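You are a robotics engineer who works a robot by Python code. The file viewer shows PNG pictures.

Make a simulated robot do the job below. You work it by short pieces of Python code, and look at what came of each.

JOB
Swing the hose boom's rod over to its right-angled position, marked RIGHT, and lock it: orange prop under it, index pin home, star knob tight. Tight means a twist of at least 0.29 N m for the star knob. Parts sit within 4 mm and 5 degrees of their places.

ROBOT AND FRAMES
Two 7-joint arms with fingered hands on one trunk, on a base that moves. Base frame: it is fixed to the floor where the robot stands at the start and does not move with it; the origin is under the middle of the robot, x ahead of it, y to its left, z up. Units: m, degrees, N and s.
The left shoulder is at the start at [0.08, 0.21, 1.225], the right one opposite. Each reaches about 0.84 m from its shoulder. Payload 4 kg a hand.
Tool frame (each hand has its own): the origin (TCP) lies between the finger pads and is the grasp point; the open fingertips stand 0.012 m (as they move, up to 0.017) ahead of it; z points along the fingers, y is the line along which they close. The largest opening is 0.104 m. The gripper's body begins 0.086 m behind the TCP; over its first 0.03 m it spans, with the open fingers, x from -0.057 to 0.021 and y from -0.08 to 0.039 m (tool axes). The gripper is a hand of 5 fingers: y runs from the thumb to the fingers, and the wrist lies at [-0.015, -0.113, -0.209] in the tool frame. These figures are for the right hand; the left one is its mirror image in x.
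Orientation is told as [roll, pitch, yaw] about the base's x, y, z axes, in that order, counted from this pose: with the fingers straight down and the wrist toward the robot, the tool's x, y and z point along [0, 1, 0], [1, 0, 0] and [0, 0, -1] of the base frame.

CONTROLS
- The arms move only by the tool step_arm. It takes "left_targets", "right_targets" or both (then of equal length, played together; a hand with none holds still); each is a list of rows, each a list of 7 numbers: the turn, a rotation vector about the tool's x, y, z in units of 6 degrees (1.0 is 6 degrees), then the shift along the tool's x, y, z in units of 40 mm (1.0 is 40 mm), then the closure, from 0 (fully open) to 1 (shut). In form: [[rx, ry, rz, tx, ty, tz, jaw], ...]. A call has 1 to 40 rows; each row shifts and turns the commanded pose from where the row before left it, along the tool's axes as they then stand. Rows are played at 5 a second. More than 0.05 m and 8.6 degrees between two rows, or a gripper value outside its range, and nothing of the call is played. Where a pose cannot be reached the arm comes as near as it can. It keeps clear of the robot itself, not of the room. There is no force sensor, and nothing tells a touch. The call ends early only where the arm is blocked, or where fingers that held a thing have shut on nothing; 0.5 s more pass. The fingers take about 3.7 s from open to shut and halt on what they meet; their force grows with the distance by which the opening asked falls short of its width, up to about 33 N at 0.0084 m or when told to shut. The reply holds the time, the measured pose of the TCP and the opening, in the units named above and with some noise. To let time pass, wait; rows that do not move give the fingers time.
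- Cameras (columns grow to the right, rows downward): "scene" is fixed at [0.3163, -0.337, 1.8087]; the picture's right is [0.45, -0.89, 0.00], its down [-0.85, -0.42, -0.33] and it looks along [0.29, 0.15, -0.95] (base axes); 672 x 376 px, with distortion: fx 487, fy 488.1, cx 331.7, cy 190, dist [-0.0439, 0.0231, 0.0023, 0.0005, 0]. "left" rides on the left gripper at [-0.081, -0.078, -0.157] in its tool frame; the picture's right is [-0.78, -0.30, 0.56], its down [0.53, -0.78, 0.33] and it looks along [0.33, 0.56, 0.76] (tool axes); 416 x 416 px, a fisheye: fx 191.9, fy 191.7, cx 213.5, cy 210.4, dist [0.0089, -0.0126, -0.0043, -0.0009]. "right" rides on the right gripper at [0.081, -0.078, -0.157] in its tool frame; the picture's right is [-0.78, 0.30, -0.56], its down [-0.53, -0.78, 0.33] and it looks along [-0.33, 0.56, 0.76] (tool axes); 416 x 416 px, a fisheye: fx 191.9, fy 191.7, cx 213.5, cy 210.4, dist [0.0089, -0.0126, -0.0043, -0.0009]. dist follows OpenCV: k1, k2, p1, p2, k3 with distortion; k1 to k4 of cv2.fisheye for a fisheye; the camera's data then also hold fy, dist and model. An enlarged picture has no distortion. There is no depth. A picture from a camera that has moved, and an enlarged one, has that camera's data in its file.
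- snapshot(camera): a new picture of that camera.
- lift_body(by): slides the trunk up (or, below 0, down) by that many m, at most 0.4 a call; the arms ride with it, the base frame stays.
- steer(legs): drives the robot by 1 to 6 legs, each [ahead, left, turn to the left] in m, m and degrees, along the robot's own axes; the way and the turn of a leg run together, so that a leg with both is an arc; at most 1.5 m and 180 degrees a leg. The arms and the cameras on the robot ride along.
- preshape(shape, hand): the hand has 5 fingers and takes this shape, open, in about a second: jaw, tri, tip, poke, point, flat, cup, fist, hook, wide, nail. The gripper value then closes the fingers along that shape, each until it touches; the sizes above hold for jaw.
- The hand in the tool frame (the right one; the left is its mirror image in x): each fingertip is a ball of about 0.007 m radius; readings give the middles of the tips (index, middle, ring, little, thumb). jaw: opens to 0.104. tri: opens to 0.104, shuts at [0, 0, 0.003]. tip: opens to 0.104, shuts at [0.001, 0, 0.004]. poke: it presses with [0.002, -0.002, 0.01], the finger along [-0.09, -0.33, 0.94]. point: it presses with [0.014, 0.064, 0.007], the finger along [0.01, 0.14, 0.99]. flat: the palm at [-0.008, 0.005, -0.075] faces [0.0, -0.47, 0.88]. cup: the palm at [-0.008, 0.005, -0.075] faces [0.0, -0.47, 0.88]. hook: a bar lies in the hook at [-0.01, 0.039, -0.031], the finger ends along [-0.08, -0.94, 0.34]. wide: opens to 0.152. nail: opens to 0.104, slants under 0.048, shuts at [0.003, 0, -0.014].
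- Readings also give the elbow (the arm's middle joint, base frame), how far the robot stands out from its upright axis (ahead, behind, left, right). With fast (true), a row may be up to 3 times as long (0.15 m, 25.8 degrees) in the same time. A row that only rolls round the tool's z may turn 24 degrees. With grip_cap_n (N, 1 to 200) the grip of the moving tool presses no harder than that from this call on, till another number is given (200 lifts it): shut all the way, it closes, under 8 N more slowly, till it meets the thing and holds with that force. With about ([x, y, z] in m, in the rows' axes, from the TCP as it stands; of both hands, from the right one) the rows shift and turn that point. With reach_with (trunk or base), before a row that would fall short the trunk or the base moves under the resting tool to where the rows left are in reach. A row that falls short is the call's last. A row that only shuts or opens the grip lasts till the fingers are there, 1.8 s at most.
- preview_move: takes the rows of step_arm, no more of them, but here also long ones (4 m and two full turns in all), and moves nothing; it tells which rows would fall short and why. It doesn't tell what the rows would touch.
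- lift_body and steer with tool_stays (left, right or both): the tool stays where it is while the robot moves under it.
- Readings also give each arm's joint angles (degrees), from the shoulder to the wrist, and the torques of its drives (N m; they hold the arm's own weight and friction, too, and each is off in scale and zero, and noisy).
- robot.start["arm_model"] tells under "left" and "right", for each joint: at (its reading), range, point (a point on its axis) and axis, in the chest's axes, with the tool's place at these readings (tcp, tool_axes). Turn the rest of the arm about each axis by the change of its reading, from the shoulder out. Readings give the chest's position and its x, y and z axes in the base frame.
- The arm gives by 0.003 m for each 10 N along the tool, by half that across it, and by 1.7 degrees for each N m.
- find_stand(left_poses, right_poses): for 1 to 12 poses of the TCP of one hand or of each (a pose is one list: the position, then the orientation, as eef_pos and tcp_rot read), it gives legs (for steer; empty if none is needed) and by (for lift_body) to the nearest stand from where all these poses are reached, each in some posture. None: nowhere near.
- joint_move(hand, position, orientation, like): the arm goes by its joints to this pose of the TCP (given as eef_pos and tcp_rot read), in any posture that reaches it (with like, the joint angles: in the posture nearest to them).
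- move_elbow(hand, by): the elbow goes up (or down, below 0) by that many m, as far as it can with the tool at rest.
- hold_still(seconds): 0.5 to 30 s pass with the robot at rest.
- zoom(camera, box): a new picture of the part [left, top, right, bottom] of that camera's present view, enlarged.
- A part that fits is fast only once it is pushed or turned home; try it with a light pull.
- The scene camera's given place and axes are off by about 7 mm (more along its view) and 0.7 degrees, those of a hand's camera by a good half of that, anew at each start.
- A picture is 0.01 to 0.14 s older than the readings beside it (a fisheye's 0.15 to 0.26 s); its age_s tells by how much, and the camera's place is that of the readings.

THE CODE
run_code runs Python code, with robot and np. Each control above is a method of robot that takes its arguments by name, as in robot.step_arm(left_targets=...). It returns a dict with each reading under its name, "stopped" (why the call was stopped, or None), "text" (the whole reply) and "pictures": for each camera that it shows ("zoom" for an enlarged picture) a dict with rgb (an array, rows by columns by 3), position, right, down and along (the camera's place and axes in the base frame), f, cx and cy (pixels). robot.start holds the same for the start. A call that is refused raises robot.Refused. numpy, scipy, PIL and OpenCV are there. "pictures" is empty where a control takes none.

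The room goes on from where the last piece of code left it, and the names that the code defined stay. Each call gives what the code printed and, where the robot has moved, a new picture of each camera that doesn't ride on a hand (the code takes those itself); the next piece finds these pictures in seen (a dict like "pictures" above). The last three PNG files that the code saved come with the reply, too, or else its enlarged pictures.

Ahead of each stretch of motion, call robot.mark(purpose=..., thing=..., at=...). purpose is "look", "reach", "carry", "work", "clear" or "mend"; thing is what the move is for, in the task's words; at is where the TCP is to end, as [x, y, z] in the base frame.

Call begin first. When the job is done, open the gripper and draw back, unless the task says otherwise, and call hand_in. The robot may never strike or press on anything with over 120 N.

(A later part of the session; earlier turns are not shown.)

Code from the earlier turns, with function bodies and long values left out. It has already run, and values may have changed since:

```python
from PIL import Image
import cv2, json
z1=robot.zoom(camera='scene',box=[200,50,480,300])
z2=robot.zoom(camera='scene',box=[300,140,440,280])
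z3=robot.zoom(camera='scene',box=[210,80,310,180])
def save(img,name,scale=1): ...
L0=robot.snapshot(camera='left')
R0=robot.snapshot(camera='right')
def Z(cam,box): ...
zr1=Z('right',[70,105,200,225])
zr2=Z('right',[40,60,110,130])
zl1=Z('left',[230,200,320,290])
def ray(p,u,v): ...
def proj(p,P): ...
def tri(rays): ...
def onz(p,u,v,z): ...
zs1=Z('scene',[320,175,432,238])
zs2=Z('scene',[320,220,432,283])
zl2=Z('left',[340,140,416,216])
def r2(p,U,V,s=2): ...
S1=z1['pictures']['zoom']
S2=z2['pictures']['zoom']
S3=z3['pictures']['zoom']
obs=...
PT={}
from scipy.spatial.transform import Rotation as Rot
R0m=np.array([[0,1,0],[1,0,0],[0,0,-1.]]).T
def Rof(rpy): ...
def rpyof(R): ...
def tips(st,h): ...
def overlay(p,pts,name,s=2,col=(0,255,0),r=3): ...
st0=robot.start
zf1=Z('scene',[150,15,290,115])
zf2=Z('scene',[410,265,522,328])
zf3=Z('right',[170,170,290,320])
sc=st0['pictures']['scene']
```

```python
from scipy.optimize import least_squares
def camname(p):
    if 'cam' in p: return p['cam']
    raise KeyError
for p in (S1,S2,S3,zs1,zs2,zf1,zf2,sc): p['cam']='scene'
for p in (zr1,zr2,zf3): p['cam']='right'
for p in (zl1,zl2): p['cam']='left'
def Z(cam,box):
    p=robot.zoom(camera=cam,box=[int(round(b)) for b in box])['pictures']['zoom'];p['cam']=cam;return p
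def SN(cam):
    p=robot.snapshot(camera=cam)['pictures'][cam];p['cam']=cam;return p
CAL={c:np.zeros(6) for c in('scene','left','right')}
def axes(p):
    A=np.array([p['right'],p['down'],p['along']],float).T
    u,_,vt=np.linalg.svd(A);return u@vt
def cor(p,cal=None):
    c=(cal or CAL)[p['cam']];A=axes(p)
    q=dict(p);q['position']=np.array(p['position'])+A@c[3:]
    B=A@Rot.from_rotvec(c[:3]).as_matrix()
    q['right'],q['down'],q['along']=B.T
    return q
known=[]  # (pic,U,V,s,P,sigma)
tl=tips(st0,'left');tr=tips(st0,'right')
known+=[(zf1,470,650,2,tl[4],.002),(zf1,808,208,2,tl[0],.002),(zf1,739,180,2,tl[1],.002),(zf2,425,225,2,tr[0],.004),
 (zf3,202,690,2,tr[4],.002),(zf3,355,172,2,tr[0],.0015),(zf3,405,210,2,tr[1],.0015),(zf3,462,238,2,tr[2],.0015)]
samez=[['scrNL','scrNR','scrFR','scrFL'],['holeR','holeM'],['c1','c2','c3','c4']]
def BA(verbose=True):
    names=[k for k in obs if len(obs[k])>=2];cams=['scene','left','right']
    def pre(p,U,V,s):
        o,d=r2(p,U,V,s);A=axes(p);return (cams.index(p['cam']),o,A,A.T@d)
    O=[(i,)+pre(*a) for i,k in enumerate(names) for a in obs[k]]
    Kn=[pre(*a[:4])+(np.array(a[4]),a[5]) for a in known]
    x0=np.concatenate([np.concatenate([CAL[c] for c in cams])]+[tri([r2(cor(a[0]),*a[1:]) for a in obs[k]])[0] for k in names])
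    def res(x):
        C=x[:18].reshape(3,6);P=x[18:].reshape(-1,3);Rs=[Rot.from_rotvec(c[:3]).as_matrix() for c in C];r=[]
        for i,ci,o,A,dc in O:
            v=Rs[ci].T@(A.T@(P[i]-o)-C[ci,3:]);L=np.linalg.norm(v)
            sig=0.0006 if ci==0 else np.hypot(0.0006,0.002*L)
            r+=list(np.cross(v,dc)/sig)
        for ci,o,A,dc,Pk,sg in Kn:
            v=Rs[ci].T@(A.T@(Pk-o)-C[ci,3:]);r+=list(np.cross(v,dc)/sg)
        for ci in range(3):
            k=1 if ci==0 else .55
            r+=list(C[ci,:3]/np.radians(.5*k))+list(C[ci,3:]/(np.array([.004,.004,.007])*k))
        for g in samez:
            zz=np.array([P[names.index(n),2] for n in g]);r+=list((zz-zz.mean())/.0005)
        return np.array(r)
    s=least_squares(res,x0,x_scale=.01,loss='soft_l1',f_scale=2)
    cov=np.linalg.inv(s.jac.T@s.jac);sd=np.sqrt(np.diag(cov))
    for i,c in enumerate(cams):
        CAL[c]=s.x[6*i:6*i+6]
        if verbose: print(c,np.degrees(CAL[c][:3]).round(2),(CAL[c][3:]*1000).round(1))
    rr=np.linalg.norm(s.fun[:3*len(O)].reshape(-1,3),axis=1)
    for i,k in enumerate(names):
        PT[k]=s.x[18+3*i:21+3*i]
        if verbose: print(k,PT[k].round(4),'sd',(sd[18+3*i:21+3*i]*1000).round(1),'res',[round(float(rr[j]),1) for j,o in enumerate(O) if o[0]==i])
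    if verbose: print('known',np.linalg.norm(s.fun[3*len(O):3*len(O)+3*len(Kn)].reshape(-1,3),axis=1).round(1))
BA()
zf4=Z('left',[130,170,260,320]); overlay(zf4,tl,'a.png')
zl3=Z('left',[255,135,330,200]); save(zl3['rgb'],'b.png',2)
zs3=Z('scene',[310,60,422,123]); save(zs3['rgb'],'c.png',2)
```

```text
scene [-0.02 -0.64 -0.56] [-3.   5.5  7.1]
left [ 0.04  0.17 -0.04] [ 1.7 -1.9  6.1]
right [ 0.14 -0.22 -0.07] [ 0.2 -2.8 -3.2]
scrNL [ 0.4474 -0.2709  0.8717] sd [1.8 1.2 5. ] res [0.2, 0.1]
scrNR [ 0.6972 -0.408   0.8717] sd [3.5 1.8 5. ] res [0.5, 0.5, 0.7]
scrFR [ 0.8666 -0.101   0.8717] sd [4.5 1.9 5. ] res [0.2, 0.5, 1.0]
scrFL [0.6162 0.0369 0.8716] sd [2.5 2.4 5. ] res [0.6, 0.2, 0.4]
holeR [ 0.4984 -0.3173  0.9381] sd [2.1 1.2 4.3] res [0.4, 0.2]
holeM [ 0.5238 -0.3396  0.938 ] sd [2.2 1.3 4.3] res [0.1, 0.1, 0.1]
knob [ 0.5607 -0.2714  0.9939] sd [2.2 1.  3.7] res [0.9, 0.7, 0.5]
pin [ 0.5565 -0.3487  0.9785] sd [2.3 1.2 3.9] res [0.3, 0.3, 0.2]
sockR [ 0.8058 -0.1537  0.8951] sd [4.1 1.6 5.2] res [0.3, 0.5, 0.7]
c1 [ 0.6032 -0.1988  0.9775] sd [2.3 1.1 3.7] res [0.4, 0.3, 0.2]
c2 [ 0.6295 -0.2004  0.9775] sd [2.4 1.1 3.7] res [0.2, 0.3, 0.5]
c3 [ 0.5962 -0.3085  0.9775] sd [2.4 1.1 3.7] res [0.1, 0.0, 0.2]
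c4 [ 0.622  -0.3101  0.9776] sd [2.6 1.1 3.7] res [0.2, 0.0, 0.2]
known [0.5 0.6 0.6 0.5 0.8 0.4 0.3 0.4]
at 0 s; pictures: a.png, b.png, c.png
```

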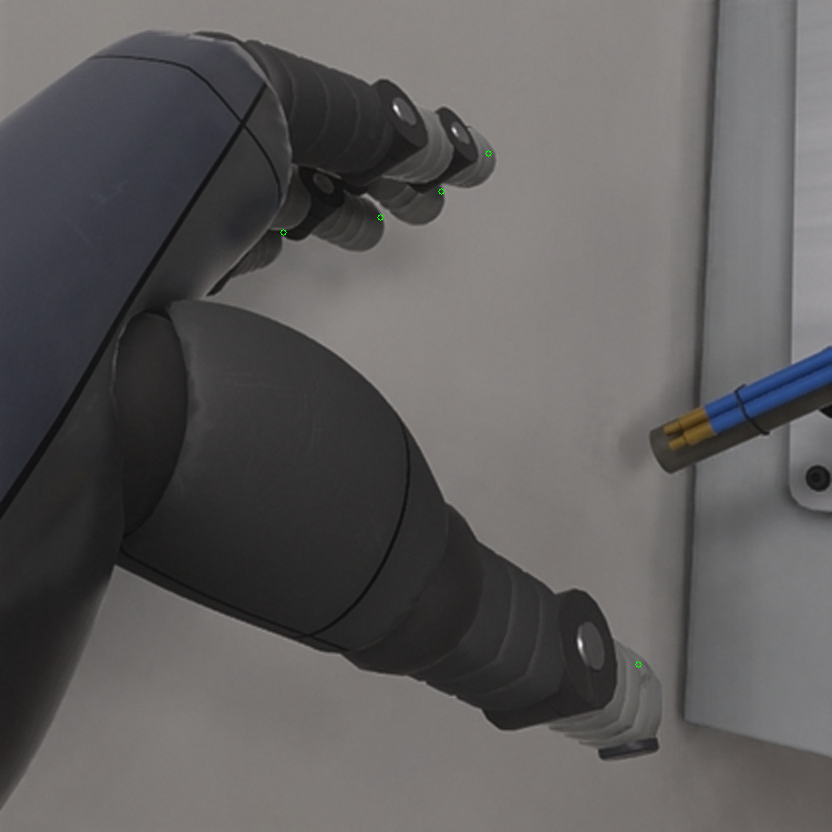

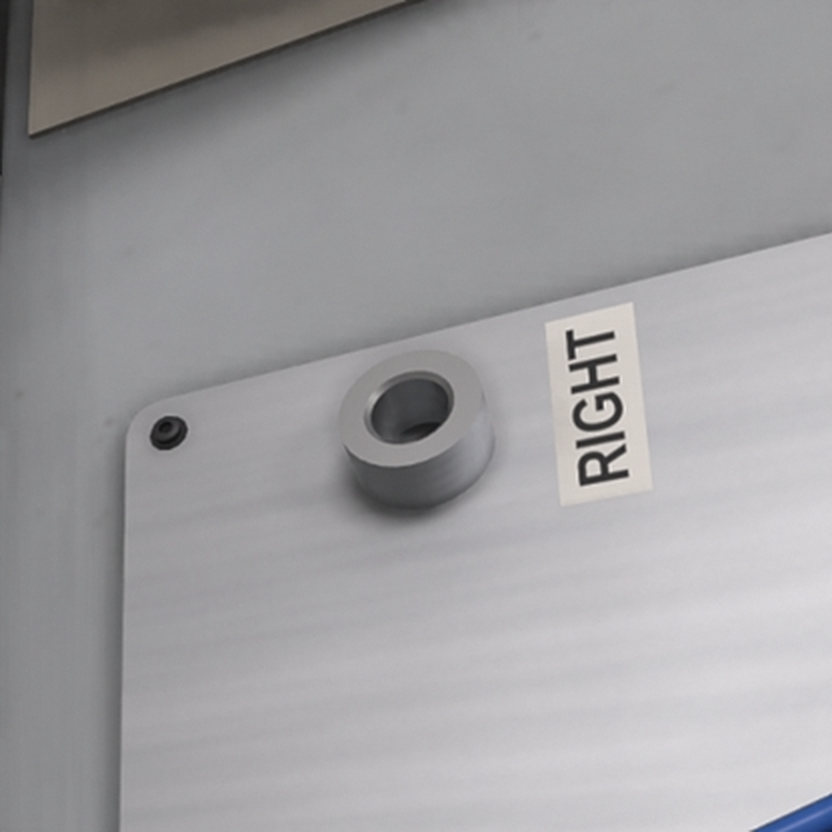

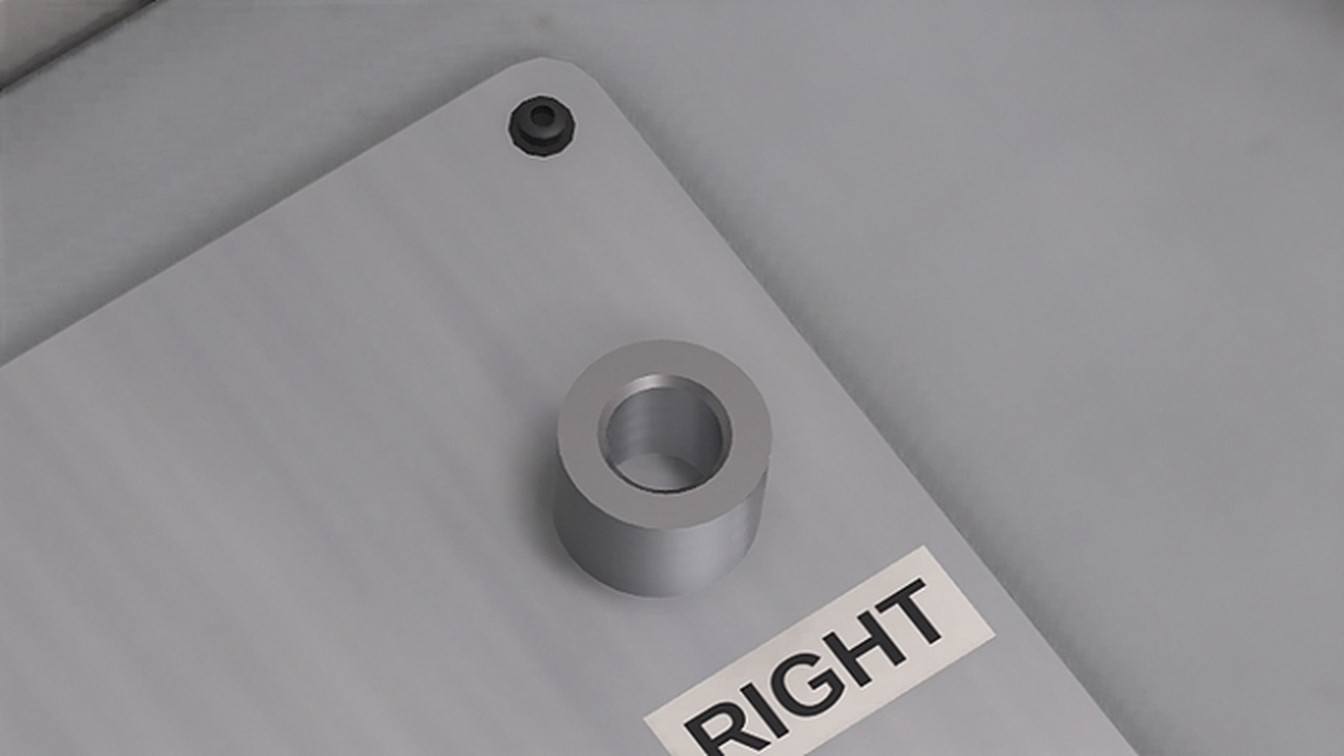

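```python
known+=[(zf4,625,688,2,tl[4],.002),(zf4,472,163,2,tl[0],.0015),(zf4,422,202,2,tl[1],.0015),(zf4,362,230,2,tl[2],.0015)]
obs['sockR']=[(zr1,517,113,2),(zs3,665,433,2),(zl3,411,407,2)]
obs['scrFR']=[(zr1,485,44,2),(zs3,542,123,2),(zl3,168,431,2)]
obs['tabFL']=[(zr2,18,513,2),(S3,37,239,1),(zf4,685,721,2)]
obs['rodtip']=[(zr2,286,385,2),(zf1,722,655,2),(zl1,92,492,2)]
BA()
def oz(p,U,V,z,s=2):
    o,d=r2(cor(p),U,V,s);return o+d*(z-o[2])/d[2]
K=PT['knob']
u_=(PT['scrNR']-PT['scrNL']+PT['scrFR']-PT['scrFL']);u_[2]=0;u_/=np.linalg.norm(u_);n_=np.array([-u_[1],u_[0],0])
print('n ang',np.degrees(np.arctan2(n_[1],n_[0])))
def pol(P,C=None):
    C=PT['knob'] if C is None else C
    d=P-C;return round(float(np.hypot(*d[:2])),4),round(float(np.degrees(np.arctan2(d[1],d[0]))),1)
for k in PT: print(k,'u,n',round((PT[k]-K)@u_,4),round((PT[k]-K)@n_,4),pol(PT[k]))
print('lobes',[pol(oz(zs1,*uv,K[2]-.001)) for uv in [(562,205),(708,269),(724,428),(588,519),(440,448),(427,291)]])
print('valleys',[pol(oz(zs1,*uv,K[2]-.001)) for uv in [(620,258),(692,352),(640,449),(526,455),(459,366),(510,268)]])
print('pin dia',np.linalg.norm(oz(zs2,961,118,PT['pin'][2]-.003)-oz(zs2,1111,122,PT['pin'][2]-.003)))
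print('hole dia',np.linalg.norm(oz(zs2,600,424,PT['holeR'][2])-oz(zs2,689,424,PT['holeR'][2])))
zz=PT['sockR'][2]
print('sock',[np.linalg.norm(oz(zs3,a,435,zz)-oz(zs3,b,435,zz)) for a,b in[(558,772),(598,732),(607,724)]])
zs4=Z('scene',[205,100,317,163]); save(zs4['rgb'],'a.png',2)
zr4=Z('right',[55,80,85,115]); save(zr4['rgb'],'b.png',2)
zr5=Z('right',[140,150,180,195]); save(zr5['rgb'],'c.png',2)
```

```text
scene [-0.07 -0.59 -0.51] [-3.6  4.9  7.5]
left [ 0.08  0.19 -0.01] [ 2.8 -2.2  5.8]
right [ 0.13 -0.22  0.01] [ 0.3 -2.9 -3.4]
scrNL [ 0.447  -0.2711  0.8737] sd [1.6 1.1 4.4] res [0.3, 0.2]
scrNR [ 0.696  -0.408   0.8737] sd [3.1 1.6 4.4] res [0.5, 0.5, 0.7]
scrFR [ 0.8651 -0.1016  0.8737] sd [3.9 1.6 4.4] res [0.1, 0.2, 0.3]
scrFL [0.6155 0.0355 0.8737] sd [2.1 2.  4.4] res [0.8, 0.3, 0.2]
holeR [ 0.4979 -0.3173  0.9395] sd [1.8 1.1 3.8] res [0.4, 0.3]
holeM [ 0.5233 -0.3396  0.9394] sd [1.9 1.2 3.8] res [0.1, 0.1, 0.2]
knob [ 0.5602 -0.2716  0.9952] sd [1.9 0.9 3.3] res [0.9, 0.7, 0.5]
pin [ 0.5559 -0.3487  0.9796] sd [2.  1.1 3.4] res [0.3, 0.2, 0.2]
sockR [ 0.8038 -0.1551  0.8976] sd [3.6 1.3 4.6] res [0.4, 0.2, 0.3]
c1 [ 0.6025 -0.1992  0.979 ] sd [2.  0.9 3.2] res [0.4, 0.3, 0.2]
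c2 [ 0.6287 -0.2009  0.9789] sd [2.1 0.9 3.2] res [0.3, 0.3, 0.5]
c3 [ 0.5955 -0.3086  0.9789] sd [2.1 1.  3.2] res [0.1, 0.0, 0.2]
c4 [ 0.6212 -0.3103  0.979 ] sd [2.2 1.  3.2] res [0.2, 0.0, 0.2]
tabFL [0.5446 0.1527 0.8596] sd [1.9 3.1 5.5] res [0.7, 0.1, 0.4]
rodtip [0.6325 0.0674 0.9666] sd [2.3 2.4 4.6] res [1.2, 0.6, 0.3]
known [0.4 0.6 0.5 0.5 0.8 0.3 0.4 0.5 0.7 0.2 0.5 0.5]
n ang 61.20810194275965
scrNL u,n -0.0994 -0.0541 (0.1132, 179.8)
scrNR u,n 0.1847 -0.0541 (0.1925, -45.1)
scrFR u,n 0.1854 0.2958 (0.3491, 29.1)
scrFL u,n -0.0994 0.2958 (0.312, 79.8)
holeR u,n -0.0325 -0.0701 (0.0772, -143.7)
holeM u,n 0.0004 -0.0774 (0.0774, -118.5)
knob u,n 0.0 0.0 (0.0, 0.0)
pin u,n 0.0334 -0.0697 (0.0773, -93.2)
sockR u,n 0.1574 0.2194 (0.27, 25.6)
c1 u,n 0.0023 0.0838 (0.0838, 59.7)
c2 u,n 0.026 0.0949 (0.0984, 45.9)
c3 u,n 0.0488 -0.0155 (0.0512, -46.4)
c4 u,n 0.0721 -0.0046 (0.0723, -32.4)
tabFL u,n -0.218 0.3644 (0.4246, 92.1)
rodtip u,n -0.0999 0.3319 (0.3466, 78.0)
lobes [(0.0243, 29.7), (0.0246, -26.8), (0.0235, -86.9), (0.0232, -148.9), (0.0231, 150.0), (0.0237, 89.1)]
valleys [(0.0177, 3.3), (0.0173, -56.6), (0.0157, -116.6), (0.0153, 179.6), (0.0165, 117.9), (0.0171, 58.2)]
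pin dia 0.021712600451488658
hole dia 0.013259249027064938
sock [np.float64(0.03779323757701931), np.float64(0.023664924168898392), np.float64(0.020662629967379217)]
at 0 s; pictures: a.png, b.png, c.png
```

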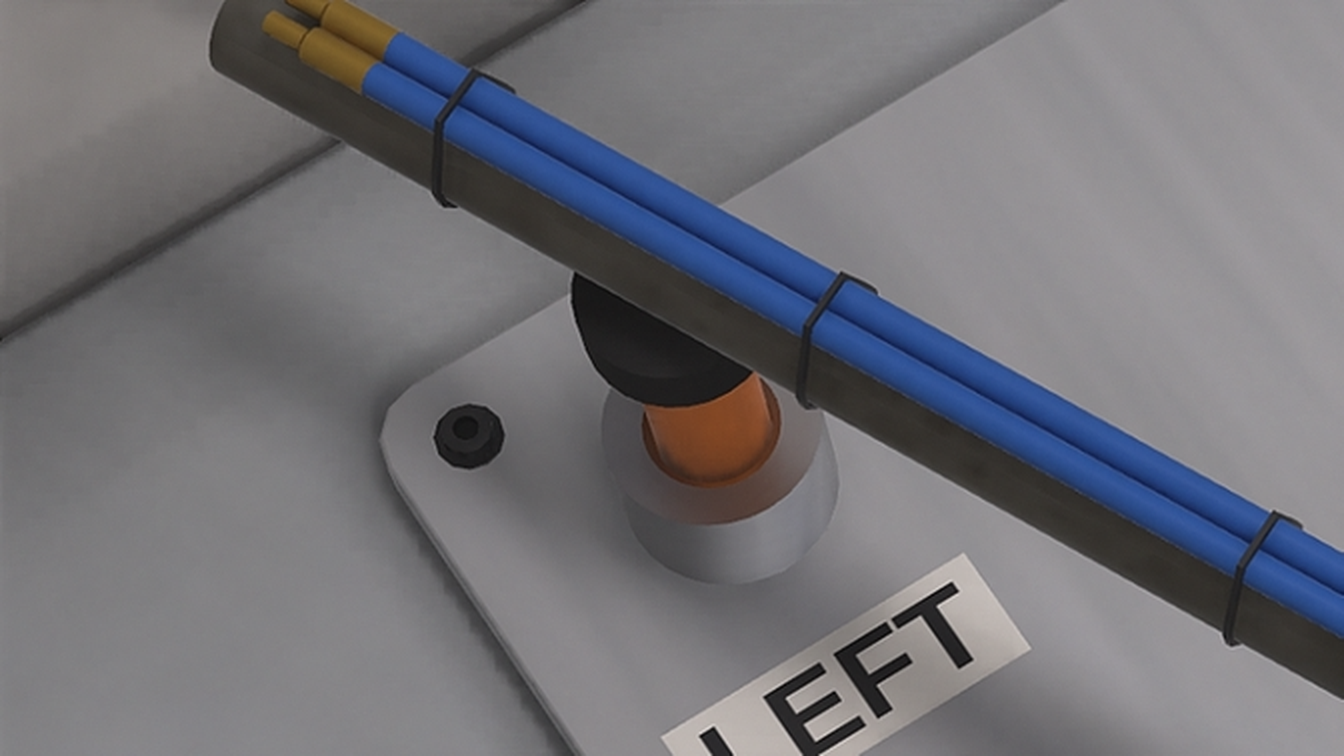

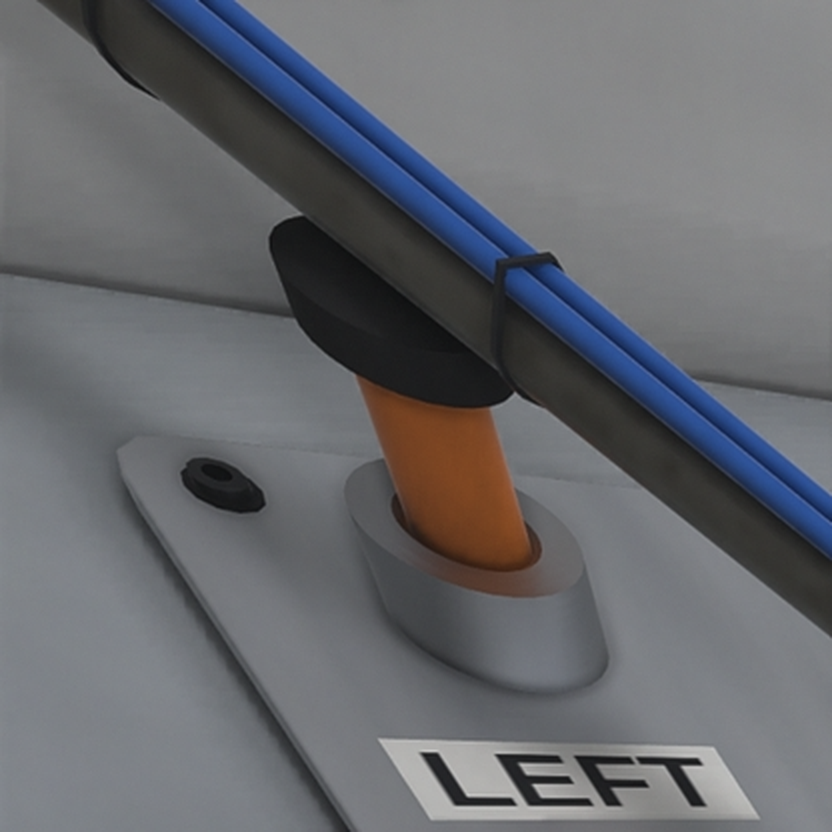

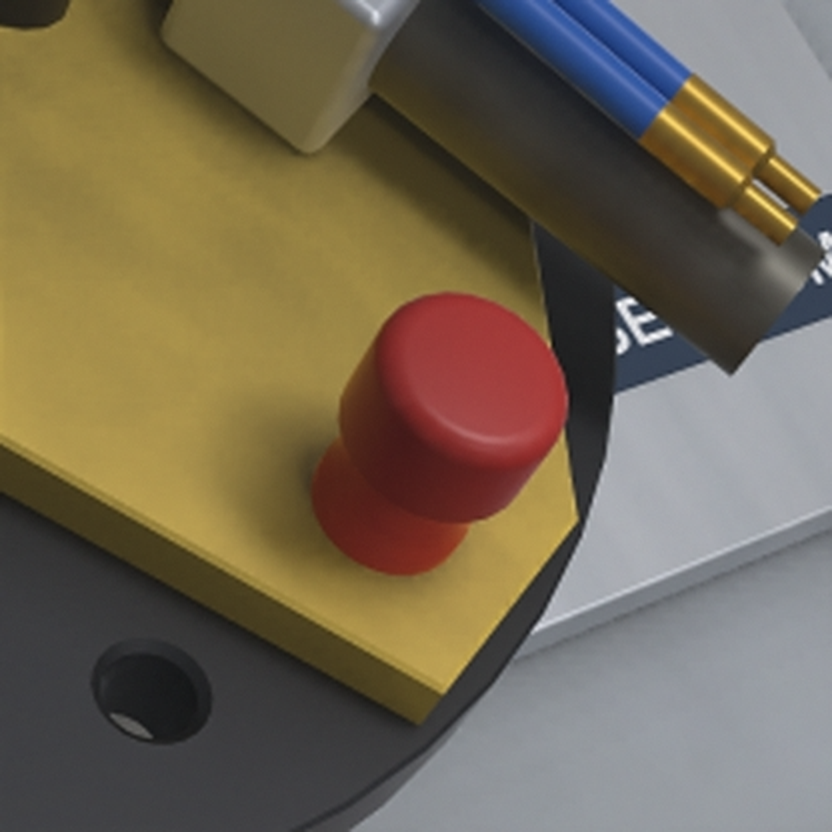

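```python
AM=st0['arm_model']
def fk(h,q):
    m=AM[h];R=np.eye(3);t=np.zeros(3);pts=[];ax=[]
    for i in range(7):
        a=np.array(m['axis'][i]);a/=np.linalg.norm(a);p=np.array(m['point'][i])
        pts.append(R@p+t);ax.append(R@a)
        Ri=Rot.from_rotvec(a*np.radians(q[i]-m['at'][i])).as_matrix()
        t=t+R@(p-Ri@p);R=R@Ri
    return R@np.array(m['tcp'])+t,R@np.array(m['tool_axes']).T,np.array(pts),np.array(ax)
def rows_from(P0,Ra,poses):
    rows=[];P=np.array(P0,float);R=Ra
    for Pn,Rn,j in poses:
        rv=Rot.from_matrix(R.T@Rn).as_rotvec(degrees=True)/6
        rows.append([float(x) for x in list(rv)+list(R.T@(np.array(Pn)-P)/.04)+[j]]);P=np.array(Pn,float);R=Rn
    return rows
SL=oz(zs4,711,428,PT['sockR'][2]);print('sockL',SL,pol(SL))
r=robot.preview_move(left_targets=rows_from(st0['left_eef_pos'],Rof(st0['left_tcp_rot']),[([.627,-.01,.95],Rof([0,0,0]),0)]))
print(r)
r=robot.find_stand(left_poses=[[.627,-.01,.948,0,0,-10],[.804,-.155,.948,0,0,-25],[.804,-.155,1.07,0,0,-25],[.622,-.11,.965,0,0,-4],[.72,-.22,.965,0,0,-54]],
  right_poses=[[.56,-.272,.988,0,0,-30],[.56,-.272,.988,0,0,60],[.556,-.349,.972,0,0,0],[.498,-.317,.972,0,0,-30]])
print(r)
pr=R0['pictures']['right'];pr['cam']='right'
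for nm,uv in dict(post=(398,762),leg=(165,533),leg2=(443,367),cartleg=(490,655),tape=(400,570),yel=(420,648),cage2=(660,440),cage3=(815,420)).items(): print(nm,oz(pr,*uv,0).round(2))
for uv in [(111,372),(140,328),(205,309),(262,345),(275,375)]: print(oz(sc,*uv,0.25,1).round(3))
za=Z('right',[0,200,130,350]);save(za['rgb'],'a.png',2)
zb=Z('right',[170,270,330,416]);save(zb['rgb'],'b.png',2)
zc=Z('left',[270,290,416,416]);save(zc['rgb'],'c.png',2)
```

```text
sockL [ 0.62736833 -0.01046819  0.89759669] (0.2696, 75.6)
{'stopped': None, 'text': 'every row is in reach\nleft fingertips at the last pose, as now bent (base frame): [[0.684, -0.014, 0.947], [0.685, 0.003, 0.946], [0.686, 0.02, 0.95], [0.683, 0.035, 0.969], [0.567, -0.008, 0.948]]', 'every row is in reach': '', 'left fingertips at the last pose, as now bent (base frame)': [[0.684, -0.014, 0.947], [0.685, 0.003, 0.946], [0.686, 0.02, 0.95], [0.683, 0.035, 0.969], [0.567, -0.008, 0.948]], 'pictures': {}}
{'stopped': None, 'text': 'legs: [[0.075, 0.0, 0.0], [0.0, 0.0, -30.0]]\nby: 0.0', 'legs': [[0.075, 0.0, 0.0], [0.0, 0.0, -30.0]], 'by': 0.0, 'pictures': {}}
post [-0.12 -1.28  0.  ]
leg [ 0.36 -0.22  0.  ]
leg2 [ 1.57 -0.87  0.  ]
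cartleg [ 0.43 -1.56  0.  ]
tape [ 0.62 -1.01  0.  ]
yel [ 0.37 -1.2   0.  ]
cage2 [ 2.61 -3.19  0.  ]
cage3 [-9.31 14.33  0.  ]
[-0.037  0.248  0.25 ]
[0.111 0.242 0.25 ]
[0.253 0.092 0.25 ]
[ 0.242 -0.12   0.25 ]
[ 0.186 -0.197  0.25 ]
at 0 s; pictures: scene, a.png, b.png, c.png
```

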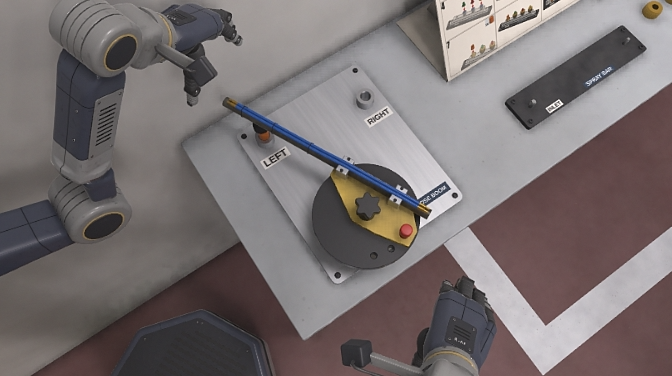

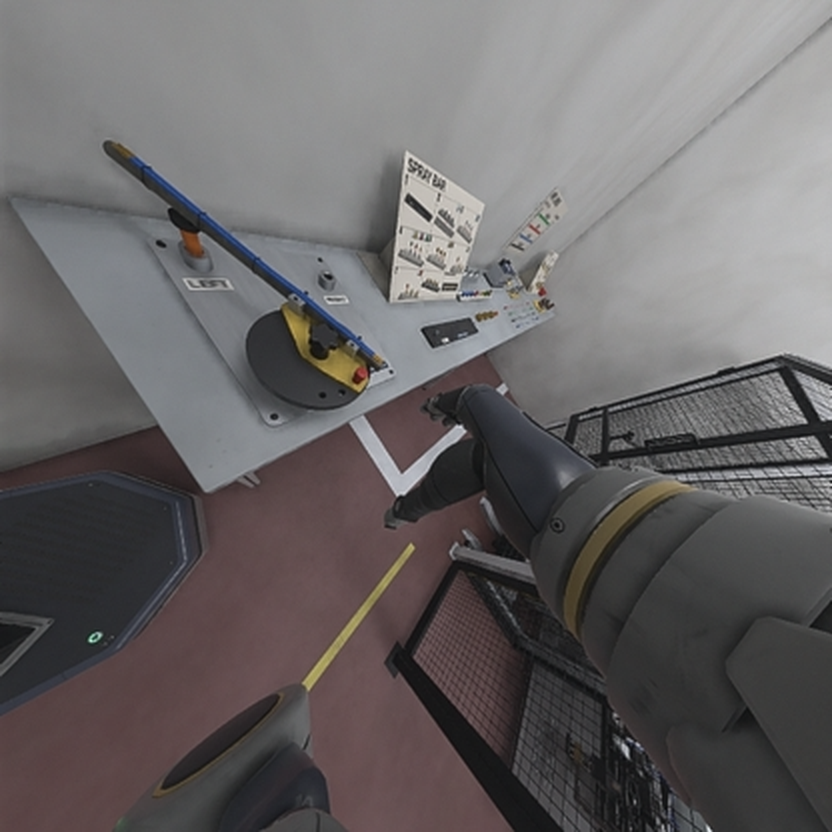

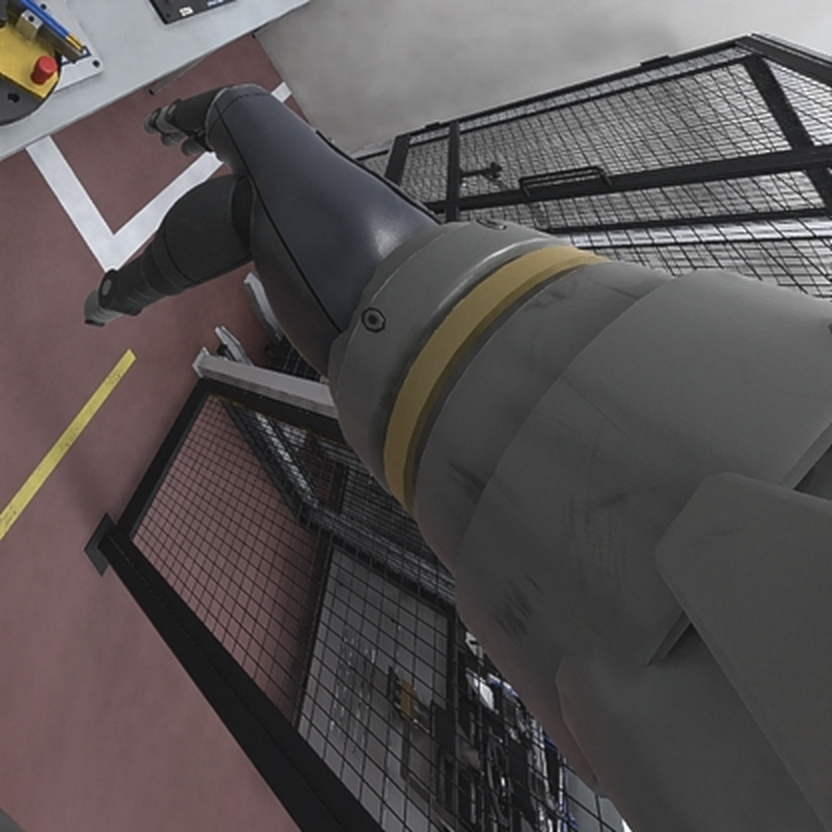

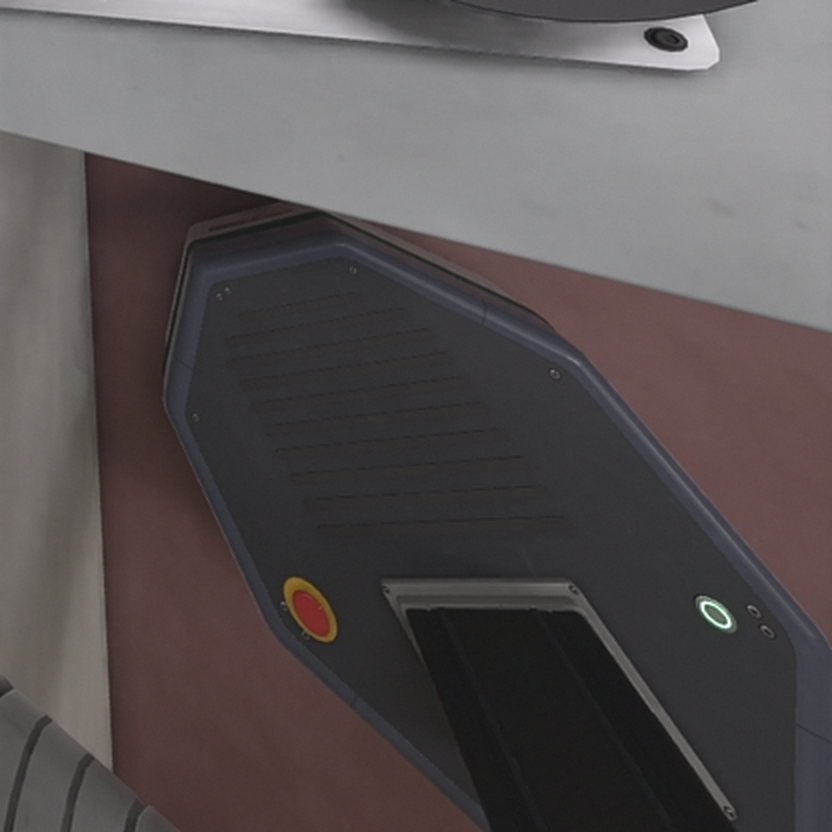

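```python
def ik(h,P,R,ch,q0,w3=None):
    cp,cR=ch;rg=np.array(AM[h]['range']);q0=np.clip(np.array(q0,float),rg[:,0]+1,rg[:,1]-1)
    def f(q):
        p,r,_,_=fk(h,q)
        e=list((cp+cR@p-P)*1000)+list(Rot.from_matrix((cR@r).T@R).as_rotvec(degrees=True)*3)+list((q-q0)*.002)
        if w3 is not None: e.append((q[2]-w3)*.05)
        return e
    s=least_squares(f,q0,bounds=(rg[:,0],rg[:,1]));p,r,pts,_=fk(h,s.x)
    return s.x,np.linalg.norm(s.fun[:6]),cp+pts@cR.T
WALL=PT['tabFL']@n_
print(WALL)
for lift in (0,.1):
    ch=(np.array([.055,-.006,1.224+lift]),Rot.from_euler('z',-30,degrees=True).as_matrix())
    print('lift',lift)
    for h,P,yaws in [('left',[.56,-.272,.99],[-150,-120,-60,0,30,60]),('left',[.627,-.01,.95],[-20,0]),('left',[.627,-.01,1.08],[-20,0]),('left',[.804,-.155,.95],[-25]),('left',[.804,-.155,1.08],[-25]),
        ('left',[.622,-.1,.967],[-4]),('left',[.73,-.21,.967],[-54]),('right',[.56,-.272,.99],[-90,-60,0,60,90]),('right',[.556,-.349,.972],[-5]),('right',[.498,-.317,1.03],[-5])]:
        for y in yaws:
            q,e,pts=ik(h,np.array(P),Rof([0,0,y]),ch,[0,40,0,80,0,-80,0],w3=-10)
            print(h,P,y,q.round(0),round(e,1),'elbow',pts[3].round(2),'wall e/w',round(WALL-pts[3]@n_,2),round(WALL-pts[5]@n_,2))
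```

```text
0.3961775588440154
lift 0
left [0.56, -0.272, 0.99] -150 [  -8.   74.  -10.   28.   47. -110.  -97.] 0.0 elbow [ 0.45 -0.03  1.12] wall e/w 0.2 0.28
left [0.56, -0.272, 0.99] -120 [  -4.   60.  -10.   55.   46. -102.  -65.] 0.0 elbow [0.44 0.   1.06] wall e/w 0.18 0.25
left [0.56, -0.272, 0.99] -60 [-10.  45. -10.  83.  13. -91.  -6.] 0.0 elbow [0.38 0.01 1.  ] wall e/w 0.2 0.29
left [0.56, -0.272, 0.99] 0 [ -25.   50.  -10.   74.  -26. -104.   52.] 0.0 elbow [ 0.35 -0.04  1.02] wall e/w 0.26 0.41
left [0.56, -0.272, 0.99] 30 [ -29.   59.  -10.   57.  -31. -115.   80.] 0.0 elbow [ 0.36 -0.07  1.05] wall e/w 0.29 0.45
left [0.56, -0.272, 0.99] 60 [ -39.   73.   24.   31.  -60. -115.  104.] 0.1 elbow [ 0.32 -0.13  1.12] wall e/w 0.35 0.48
left [0.627, -0.01, 0.95] -20 [ 20.  24. -10. 108.   4. -95.   2.] 0.0 elbow [0.33 0.12 0.94] wall e/w 0.13 0.11
left [0.627, -0.01, 0.95] 0 [ 13.  25. -10. 107. -12. -98.  22.] 0.0 elbow [0.33 0.11 0.94] wall e/w 0.14 0.14
left [0.627, -0.01, 1.08] -20 [ -13.   53.   31.  108.  -23. -115.  -23.] 0.1 elbow [ 0.39 -0.02  1.03] wall e/w 0.23 0.11
left [0.627, -0.01, 1.08] 0 [ -11.   50.   19.  107.  -32. -115.   -0.] 0.1 elbow [ 0.39 -0.01  1.02] wall e/w 0.22 0.14
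left [0.804, -0.155, 0.95] -25 [  8.  60. -10.  46.   6. -69.   4.] 0.0 elbow [0.46 0.05 1.06] wall e/w 0.13 0.14
left [0.804, -0.155, 1.08] -25 [  8.  74. -10.  46.   8. -83.   4.] 0.0 elbow [0.49 0.04 1.12] wall e/w 0.13 0.14
left [0.622, -0.1, 0.967] -4 [   0.   33.  -10.   99.  -15. -100.   29.] 0.0 elbow [0.36 0.07 0.96] wall e/w 0.16 0.22
left [0.73, -0.21, 0.967] -54 [  6.  58. -10.  55.  22. -77. -20.] 0.0 elbow [0.45 0.04 1.05] wall e/w 0.14 0.17
right [0.56, -0.272, 0.99] -90 [ -33.   64.  -10.   48.  -30. -113.   86.] 0.0 elbow [ 0.28 -0.21  1.07] wall e/w 0.45 0.27
right [0.56, -0.272, 0.99] -60 [ -30.   53.  -10.   68.  -26. -103.   57.] 0.0 elbow [ 0.25 -0.23  1.03] wall e/w 0.48 0.32
right [0.56, -0.272, 0.99] 0 [-15.  47. -10.  80.  11. -89.  -2.] 0.0 elbow [ 0.22 -0.28  1.01] wall e/w 0.54 0.43
right [0.56, -0.272, 0.99] 60 [ -9.  62. -10.  52.  45. -98. -63.] 0.0 elbow [ 0.25 -0.32  1.06] wall e/w 0.56 0.48
right [0.56, -0.272, 0.99] 90 [ -12.   76.  -10.   22.   47. -105.  -96.] 0.0 elbow [ 0.29 -0.32  1.14] wall e/w 0.53 0.46
right [0.556, -0.349, 0.972] -5 [ -7.  46. -10.  77.  13. -86.  -6.] 0.0 elbow [ 0.2  -0.31  1.  ] wall e/w 0.57 0.49
right [0.498, -0.317, 1.03] -5 [  -8.   45.  -10.   94.   12. -102.   -1.] 0.0 elbow [ 0.2 -0.3  1. ] wall e/w 0.57 0.49
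lift 0.1
left [0.56, -0.272, 0.99] -150 [  -8.   68.  -10.   19.   44.  -99. -107.] 0.0 elbow [ 0.44 -0.03  1.2 ] wall e/w 0.21 0.28
left [0.56, -0.272, 0.99] -120 [ -4.  52. -10.  49.  44. -91. -74.] 0.0 elbow [0.41 0.02 1.12] wall e/w 0.18 0.25
left [0.56, -0.272, 0.99] -60 [-10.  34. -10.  79.  12. -76.  -9.] 0.0 elbow [0.35 0.04 1.07] wall e/w 0.19 0.29
left [0.56, -0.272, 0.99] 0 [-25.  40. -10.  70. -26. -91.  59.] 0.0 elbow [ 0.33 -0.01  1.08] wall e/w 0.24 0.41
left [0.56, -0.272, 0.99] 30 [ -29.   51.  -10.   51.  -30. -103.   88.] 0.0 elbow [ 0.34 -0.05  1.12] wall e/w 0.27 0.45
left [0.56, -0.272, 0.99] 60 [ -30.   66.  -10.   23.  -23. -109.  119.] 0.0 elbow [ 0.36 -0.09  1.19] wall e/w 0.3 0.48
left [0.627, -0.01, 0.95] -20 [ 21.  12. -10. 100.   2. -75.  -0.] 0.0 elbow [0.27 0.13 1.03] wall e/w 0.15 0.11
left [0.627, -0.01, 0.95] 0 [ 14.  13. -10. 100. -14. -79.  25.] 0.0 elbow [0.27 0.13 1.03] wall e/w 0.15 0.14
left [0.627, -0.01, 1.08] -20 [  20.   29.  -10.  109.    5. -101.    3.] 0.0 elbow [0.36 0.12 1.05] wall e/w 0.12 0.11
left [0.627, -0.01, 1.08] 0 [  13.   30.  -10.  109.  -11. -104.   21.] 0.0 elbow [0.35 0.1  1.05] wall e/w 0.13 0.14
left [0.804, -0.155, 0.95] -25 [  7.  55. -10.  36.   5. -54.   4.] 0.0 elbow [0.45 0.05 1.14] wall e/w 0.14 0.14
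left [0.804, -0.155, 1.08] -25 [  8.  63. -10.  47.   6. -73.   4.] 0.0 elbow [0.47 0.05 1.17] wall e/w 0.13 0.14
left [0.622, -0.1, 0.967] -4 [  0.  21. -10.  93. -17. -83.  33.] 0.0 elbow [0.31 0.1  1.04] wall e/w 0.16 0.22
left [0.73, -0.21, 0.967] -54 [  5.  50. -10.  47.  22. -63. -24.] 0.0 elbow [0.43 0.05 1.12] wall e/w 0.15 0.17
right [0.56, -0.272, 0.99] -90 [ -34.   56.  -10.   42.  -29. -102.   94.] 0.0 elbow [ 0.26 -0.21  1.14] wall e/w 0.46 0.27
right [0.56, -0.272, 0.99] -60 [-30.  44. -10.  63. -27. -91.  64.] 0.0 elbow [ 0.21 -0.23  1.1 ] wall e/w 0.49 0.32
right [0.56, -0.272, 0.99] 0 [-15.  37. -10.  75.   9. -74.  -4.] 0.0 elbow [ 0.17 -0.27  1.07] wall e/w 0.55 0.43
right [0.56, -0.272, 0.99] 60 [ -9.  54. -10.  46.  44. -88. -71.] 0.0 elbow [ 0.23 -0.31  1.13] wall e/w 0.56 0.48
right [0.56, -0.272, 0.99] 90 [ -13.   72.  -10.   11.   45.  -93. -106.] 0.0 elbow [ 0.28 -0.31  1.22] wall e/w 0.53 0.46
right [0.556, -0.349, 0.972] -5 [ -7.  37. -10.  71.  12. -71.  -8.] 0.0 elbow [ 0.17 -0.29  1.07] wall e/w 0.57 0.49
right [0.498, -0.317, 1.03] -5 [ -8.  32. -10.  92.  10. -86.  -4.] 0.0 elbow [ 0.15 -0.28  1.06] wall e/w 0.57 0.49
at 0 s; pictures: none, as the robot has not moved
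```

```python
robot.mark(purpose="reach",thing="star knob",at=[0.560,-0.272,0.99])
st=robot.steer(legs=[[0.055,0.0,-30.0]],tool_stays='right')
print(st['text'])
```

```text
t: 4.9
left_eef_pos: [0.5672, -0.3037, 1.1739]
left_tcp_rot: [0.1, 0.1, -30.6]
left_width: 0.1036
left_shape: jaw
left_fingertips: [[-0.0061, 0.0582, 0.0026], [0.0112, 0.059, 0.005], [0.0276, 0.0597, -0.0004], [0.043, 0.0573, -0.0198], [0.0001, -0.0588, 0.0016]]
left_joint angles: [-26.4, 74.4, 2.9, 71.8, -18.7, -110.4, 12.6]
left_joint torques: [0.16, 15.07, 0.5, 2.65, -0.08, 0.96, -0.01]
left_elbow: [0.3792, -0.1116, 1.128]
right_eef_pos: [0.4067, -0.4409, 1.1066]
right_tcp_rot: [-0.2, 0.1, -0.5]
right_width: 0.1036
right_shape: jaw
right_fingertips: [[0.0058, 0.0584, 0.0033], [-0.0108, 0.058, 0.0043], [-0.0274, 0.0589, 0.0008], [-0.0436, 0.057, -0.0192], [-0.0003, -0.0591, 0.0024]]
right_joint angles: [33.1, 62.6, -34.0, 98.1, 53.1, -105.6, 1.2]
right_joint torques: [-0.94, 13.17, 3.28, 2.56, 0.29, 0.81, 0.0]
right_elbow: [0.1171, -0.4738, 1.0728]
trunk travel left (down, up): [-0.6, 0.24]
robot x, y, heading: [0.0507, -0.012, -30.7]
stands out: [0.668, 0.27, 0.295, 0.432]
chest position: [0.0528, -0.0172, 1.225]
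chest axes: [[0.8612, -0.5083, -0.0027], [0.5083, 0.8612, 0.0009], [0.0019, -0.0022, 1.0]]
at 5 s; pictures: scene
```

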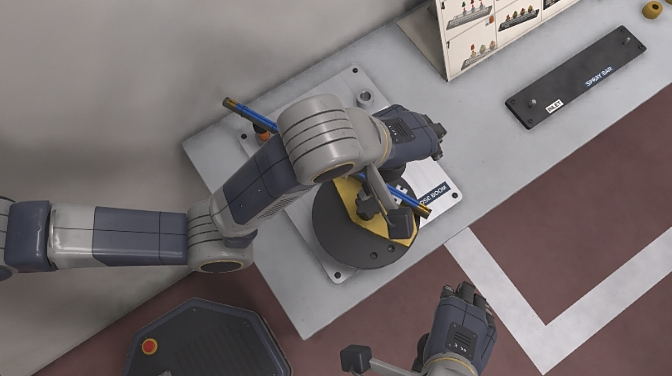

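```python
st=robot.preshape(shape='tri',hand='left')
def show(st,hs=('left','right')):
    print('t',st['t'],'stopped',st['stopped'])
    for h in hs: print(h,st[h+'_eef_pos'],st[h+'_tcp_rot'],'w',st[h+'_width'],'\n  q',st[h+'_joint angles'],'\n  tau',st[h+'_joint torques'],'elbow',st[h+'_elbow'],'\n  tips',st[h+'_fingertips'])
show(st)
def ZA(cam,P,half,base=None):
    base=base or SN(cam);u,v=proj(cor(base),P);H,W=base['rgb'].shape[:2]
    hx=half*(672/378 if cam=='scene' else 1)
    return Z(cam,[max(0,u-hx),max(0,v-half),min(W,u+hx),min(H,v+half)])
a1=SN('left');save(a1['rgb'],'a.png',2)
a2=ZA('left',[.56,-.275,.97],58,a1);save(a2['rgb'],'b.png',2)
a3=ZA('scene',st['left_eef_pos'],45);overlay(cor(a3),tips(st,'left'),'c.png')
```

```text
t 5.8 stopped None
left [0.5676, -0.304, 1.1735] [0.1, 0.0, -30.5] w 0.102 
  q [-26.4, 74.4, 2.9, 71.7, -18.7, -110.4, 12.6] 
  tau [-0.02, 15.31, 0.46, 2.92, -0.09, 0.84, -0.03] elbow [0.3792, -0.1116, 1.128] 
  tips [[-0.0089, 0.0581, 0.0027], [0.0093, 0.0592, 0.0038], [0.0263, -0.0068, -0.05], [0.036, -0.0105, -0.0548], [0.0001, -0.0588, 0.0016]]
right [0.4071, -0.4412, 1.1062] [-0.1, 0.2, -0.3] w 0.1036 
  q [33.1, 62.6, -34.0, 98.1, 53.1, -105.6, 1.2] 
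  tau [-0.54, 12.63, 3.15, 2.8, 0.2, 0.76, 0.04] elbow [0.1171, -0.4738, 1.0728] 
  tips [[0.0058, 0.0584, 0.0033], [-0.0108, 0.058, 0.0043], [-0.0274, 0.0589, 0.0008], [-0.0436, 0.057, -0.0192], [-0.0003, -0.0591, 0.0024]]
at 6 s; pictures: scene, a.png, b.png, c.png
```

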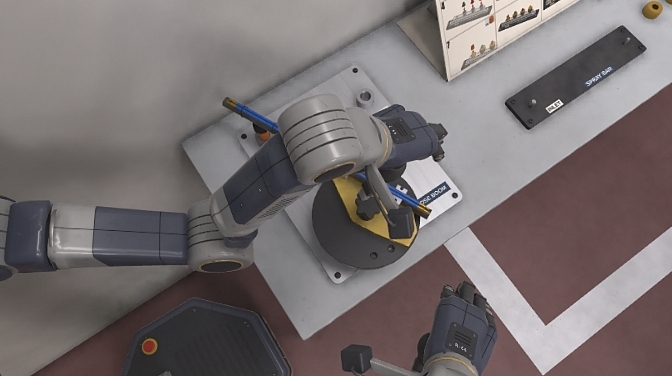

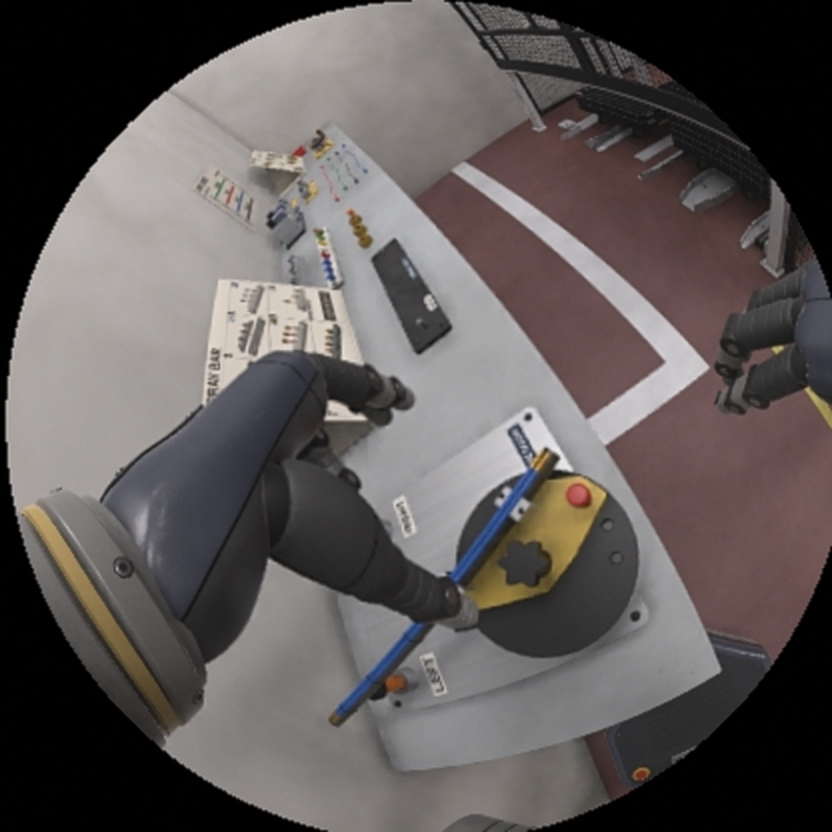

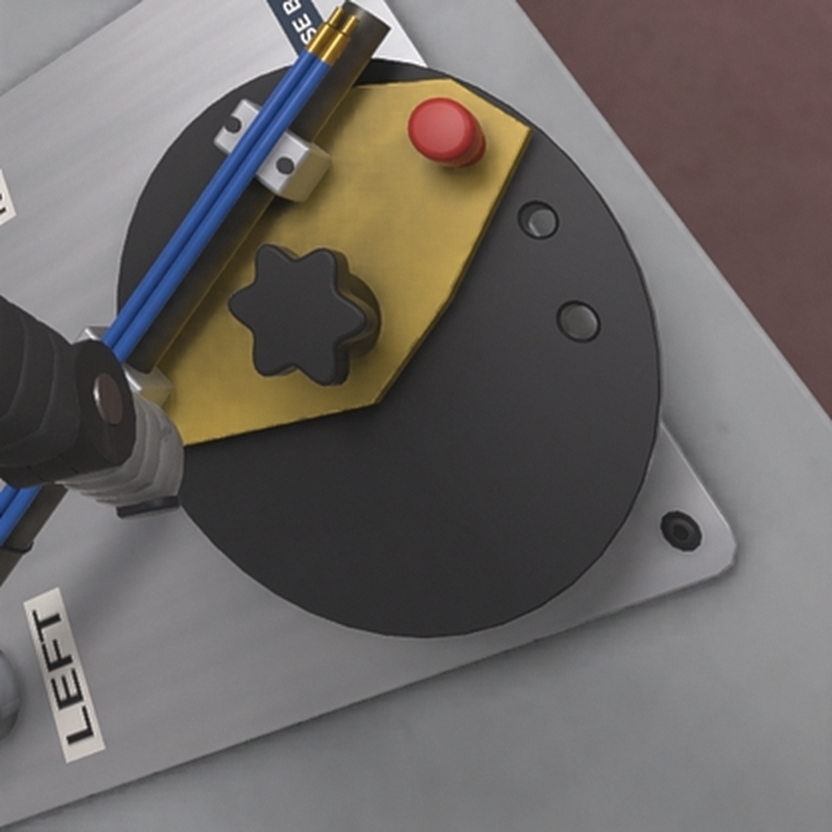

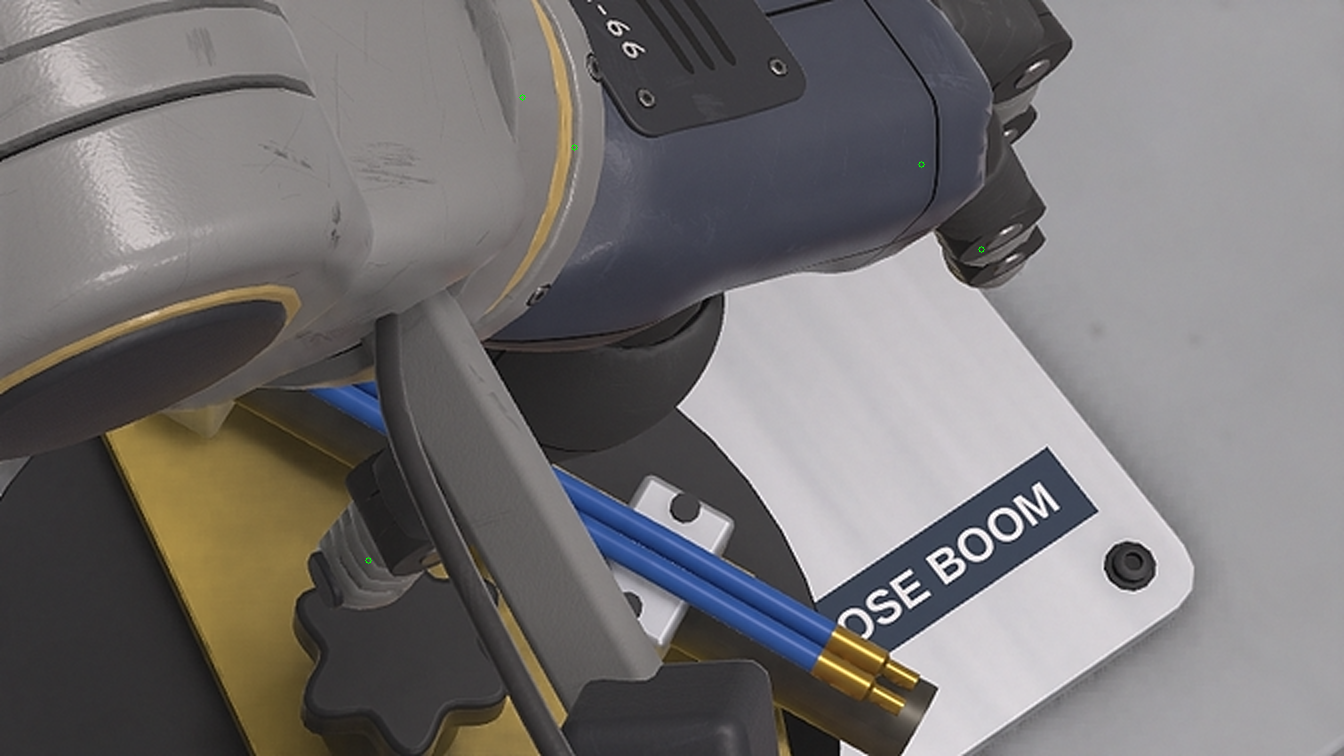

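```python
for k,uv in dict(knob=(297,314),pin=(440,129),holeM=(538,220),holeR=(578,321),scrNL=(680,530),c3=(285,165),c4=(233,124)).items():
    print(k,((proj(cor(a2),PT[k])+.5)*2-.5).round(1),uv); obs[k].append((a2,*uv,2))
obs['scrNR'][1]=(a3,1130,563,2)
BA()
```

```text
knob [296.8 319.6] (297, 314)
pin [440.6 136. ] (440, 129)
holeM [539.7 227.3] (538, 220)
holeR [579.8 329.5] (578, 321)
scrNL [681.7 540.4] (680, 530)
c3 [285.7 171.7] (285, 165)
c4 [233.6 130.6] (233, 124)
scene [-0.13 -0.59 -0.74] [-2.5  4.2  5.4]
left [-0.1   0.14 -0.18] [ 3.  -2.5  6.2]
right [ 0.2  -0.18 -0.19] [ 0.8 -2.2 -1.8]
scrNL [ 0.4479 -0.2728  0.8702] sd [1.5 0.9 3.4] res [0.5, 0.4, 0.6]
scrNR [ 0.6991 -0.4094  0.8702] sd [2.8 1.4 3.4] res [0.5, 0.3, 0.3]
scrFR [ 0.8675 -0.1008  0.8702] sd [3.4 1.5 3.4] res [0.3, 0.1, 0.1]
scrFL [0.6159 0.0361 0.8702] sd [2.  1.6 3.4] res [1.0, 0.3, 0.4]
holeR [ 0.4992 -0.319   0.9369] sd [1.7 0.9 3.3] res [0.3, 0.4, 0.5]
holeM [ 0.5247 -0.3412  0.9369] sd [1.8 0.9 3.2] res [0.2, 0.2, 0.1, 0.4]
knob [ 0.5613 -0.2726  0.9931] sd [1.8 0.8 2.7] res [1.0, 0.9, 0.5, 0.2]
pin [ 0.5574 -0.3503  0.9774] sd [1.9 0.9 2.9] res [0.6, 0.2, 0.3, 0.4]
sockR [ 0.8061 -0.1547  0.8941] sd [3.2 1.3 3.7] res [0.3, 0.2, 0.3]
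c1 [ 0.6037 -0.1998  0.9766] sd [1.8 0.9 2.5] res [0.3, 0.3, 0.1]
c2 [ 0.63   -0.2014  0.9765] sd [1.9 0.9 2.5] res [0.4, 0.4, 0.6]
c3 [ 0.5971 -0.3098  0.9765] sd [1.9 0.8 2.5] res [0.1, 0.1, 0.2, 0.4]
c4 [ 0.623  -0.3114  0.9766] sd [2.  0.9 2.5] res [0.2, 0.1, 0.3, 0.5]
tabFL [0.5442 0.1538 0.8557] sd [1.8 2.6 4.7] res [1.1, 0.1, 0.9]
rodtip [0.6331 0.0687 0.963 ] sd [2.  1.9 3.7] res [1.0, 0.7, 0.5]
known [0.7 0.5 0.4 0.7 0.6 0.5 0.8 0.8 0.7 0.5 0.6 0.9]
at 6 s; pictures: none, as the robot has not moved
```

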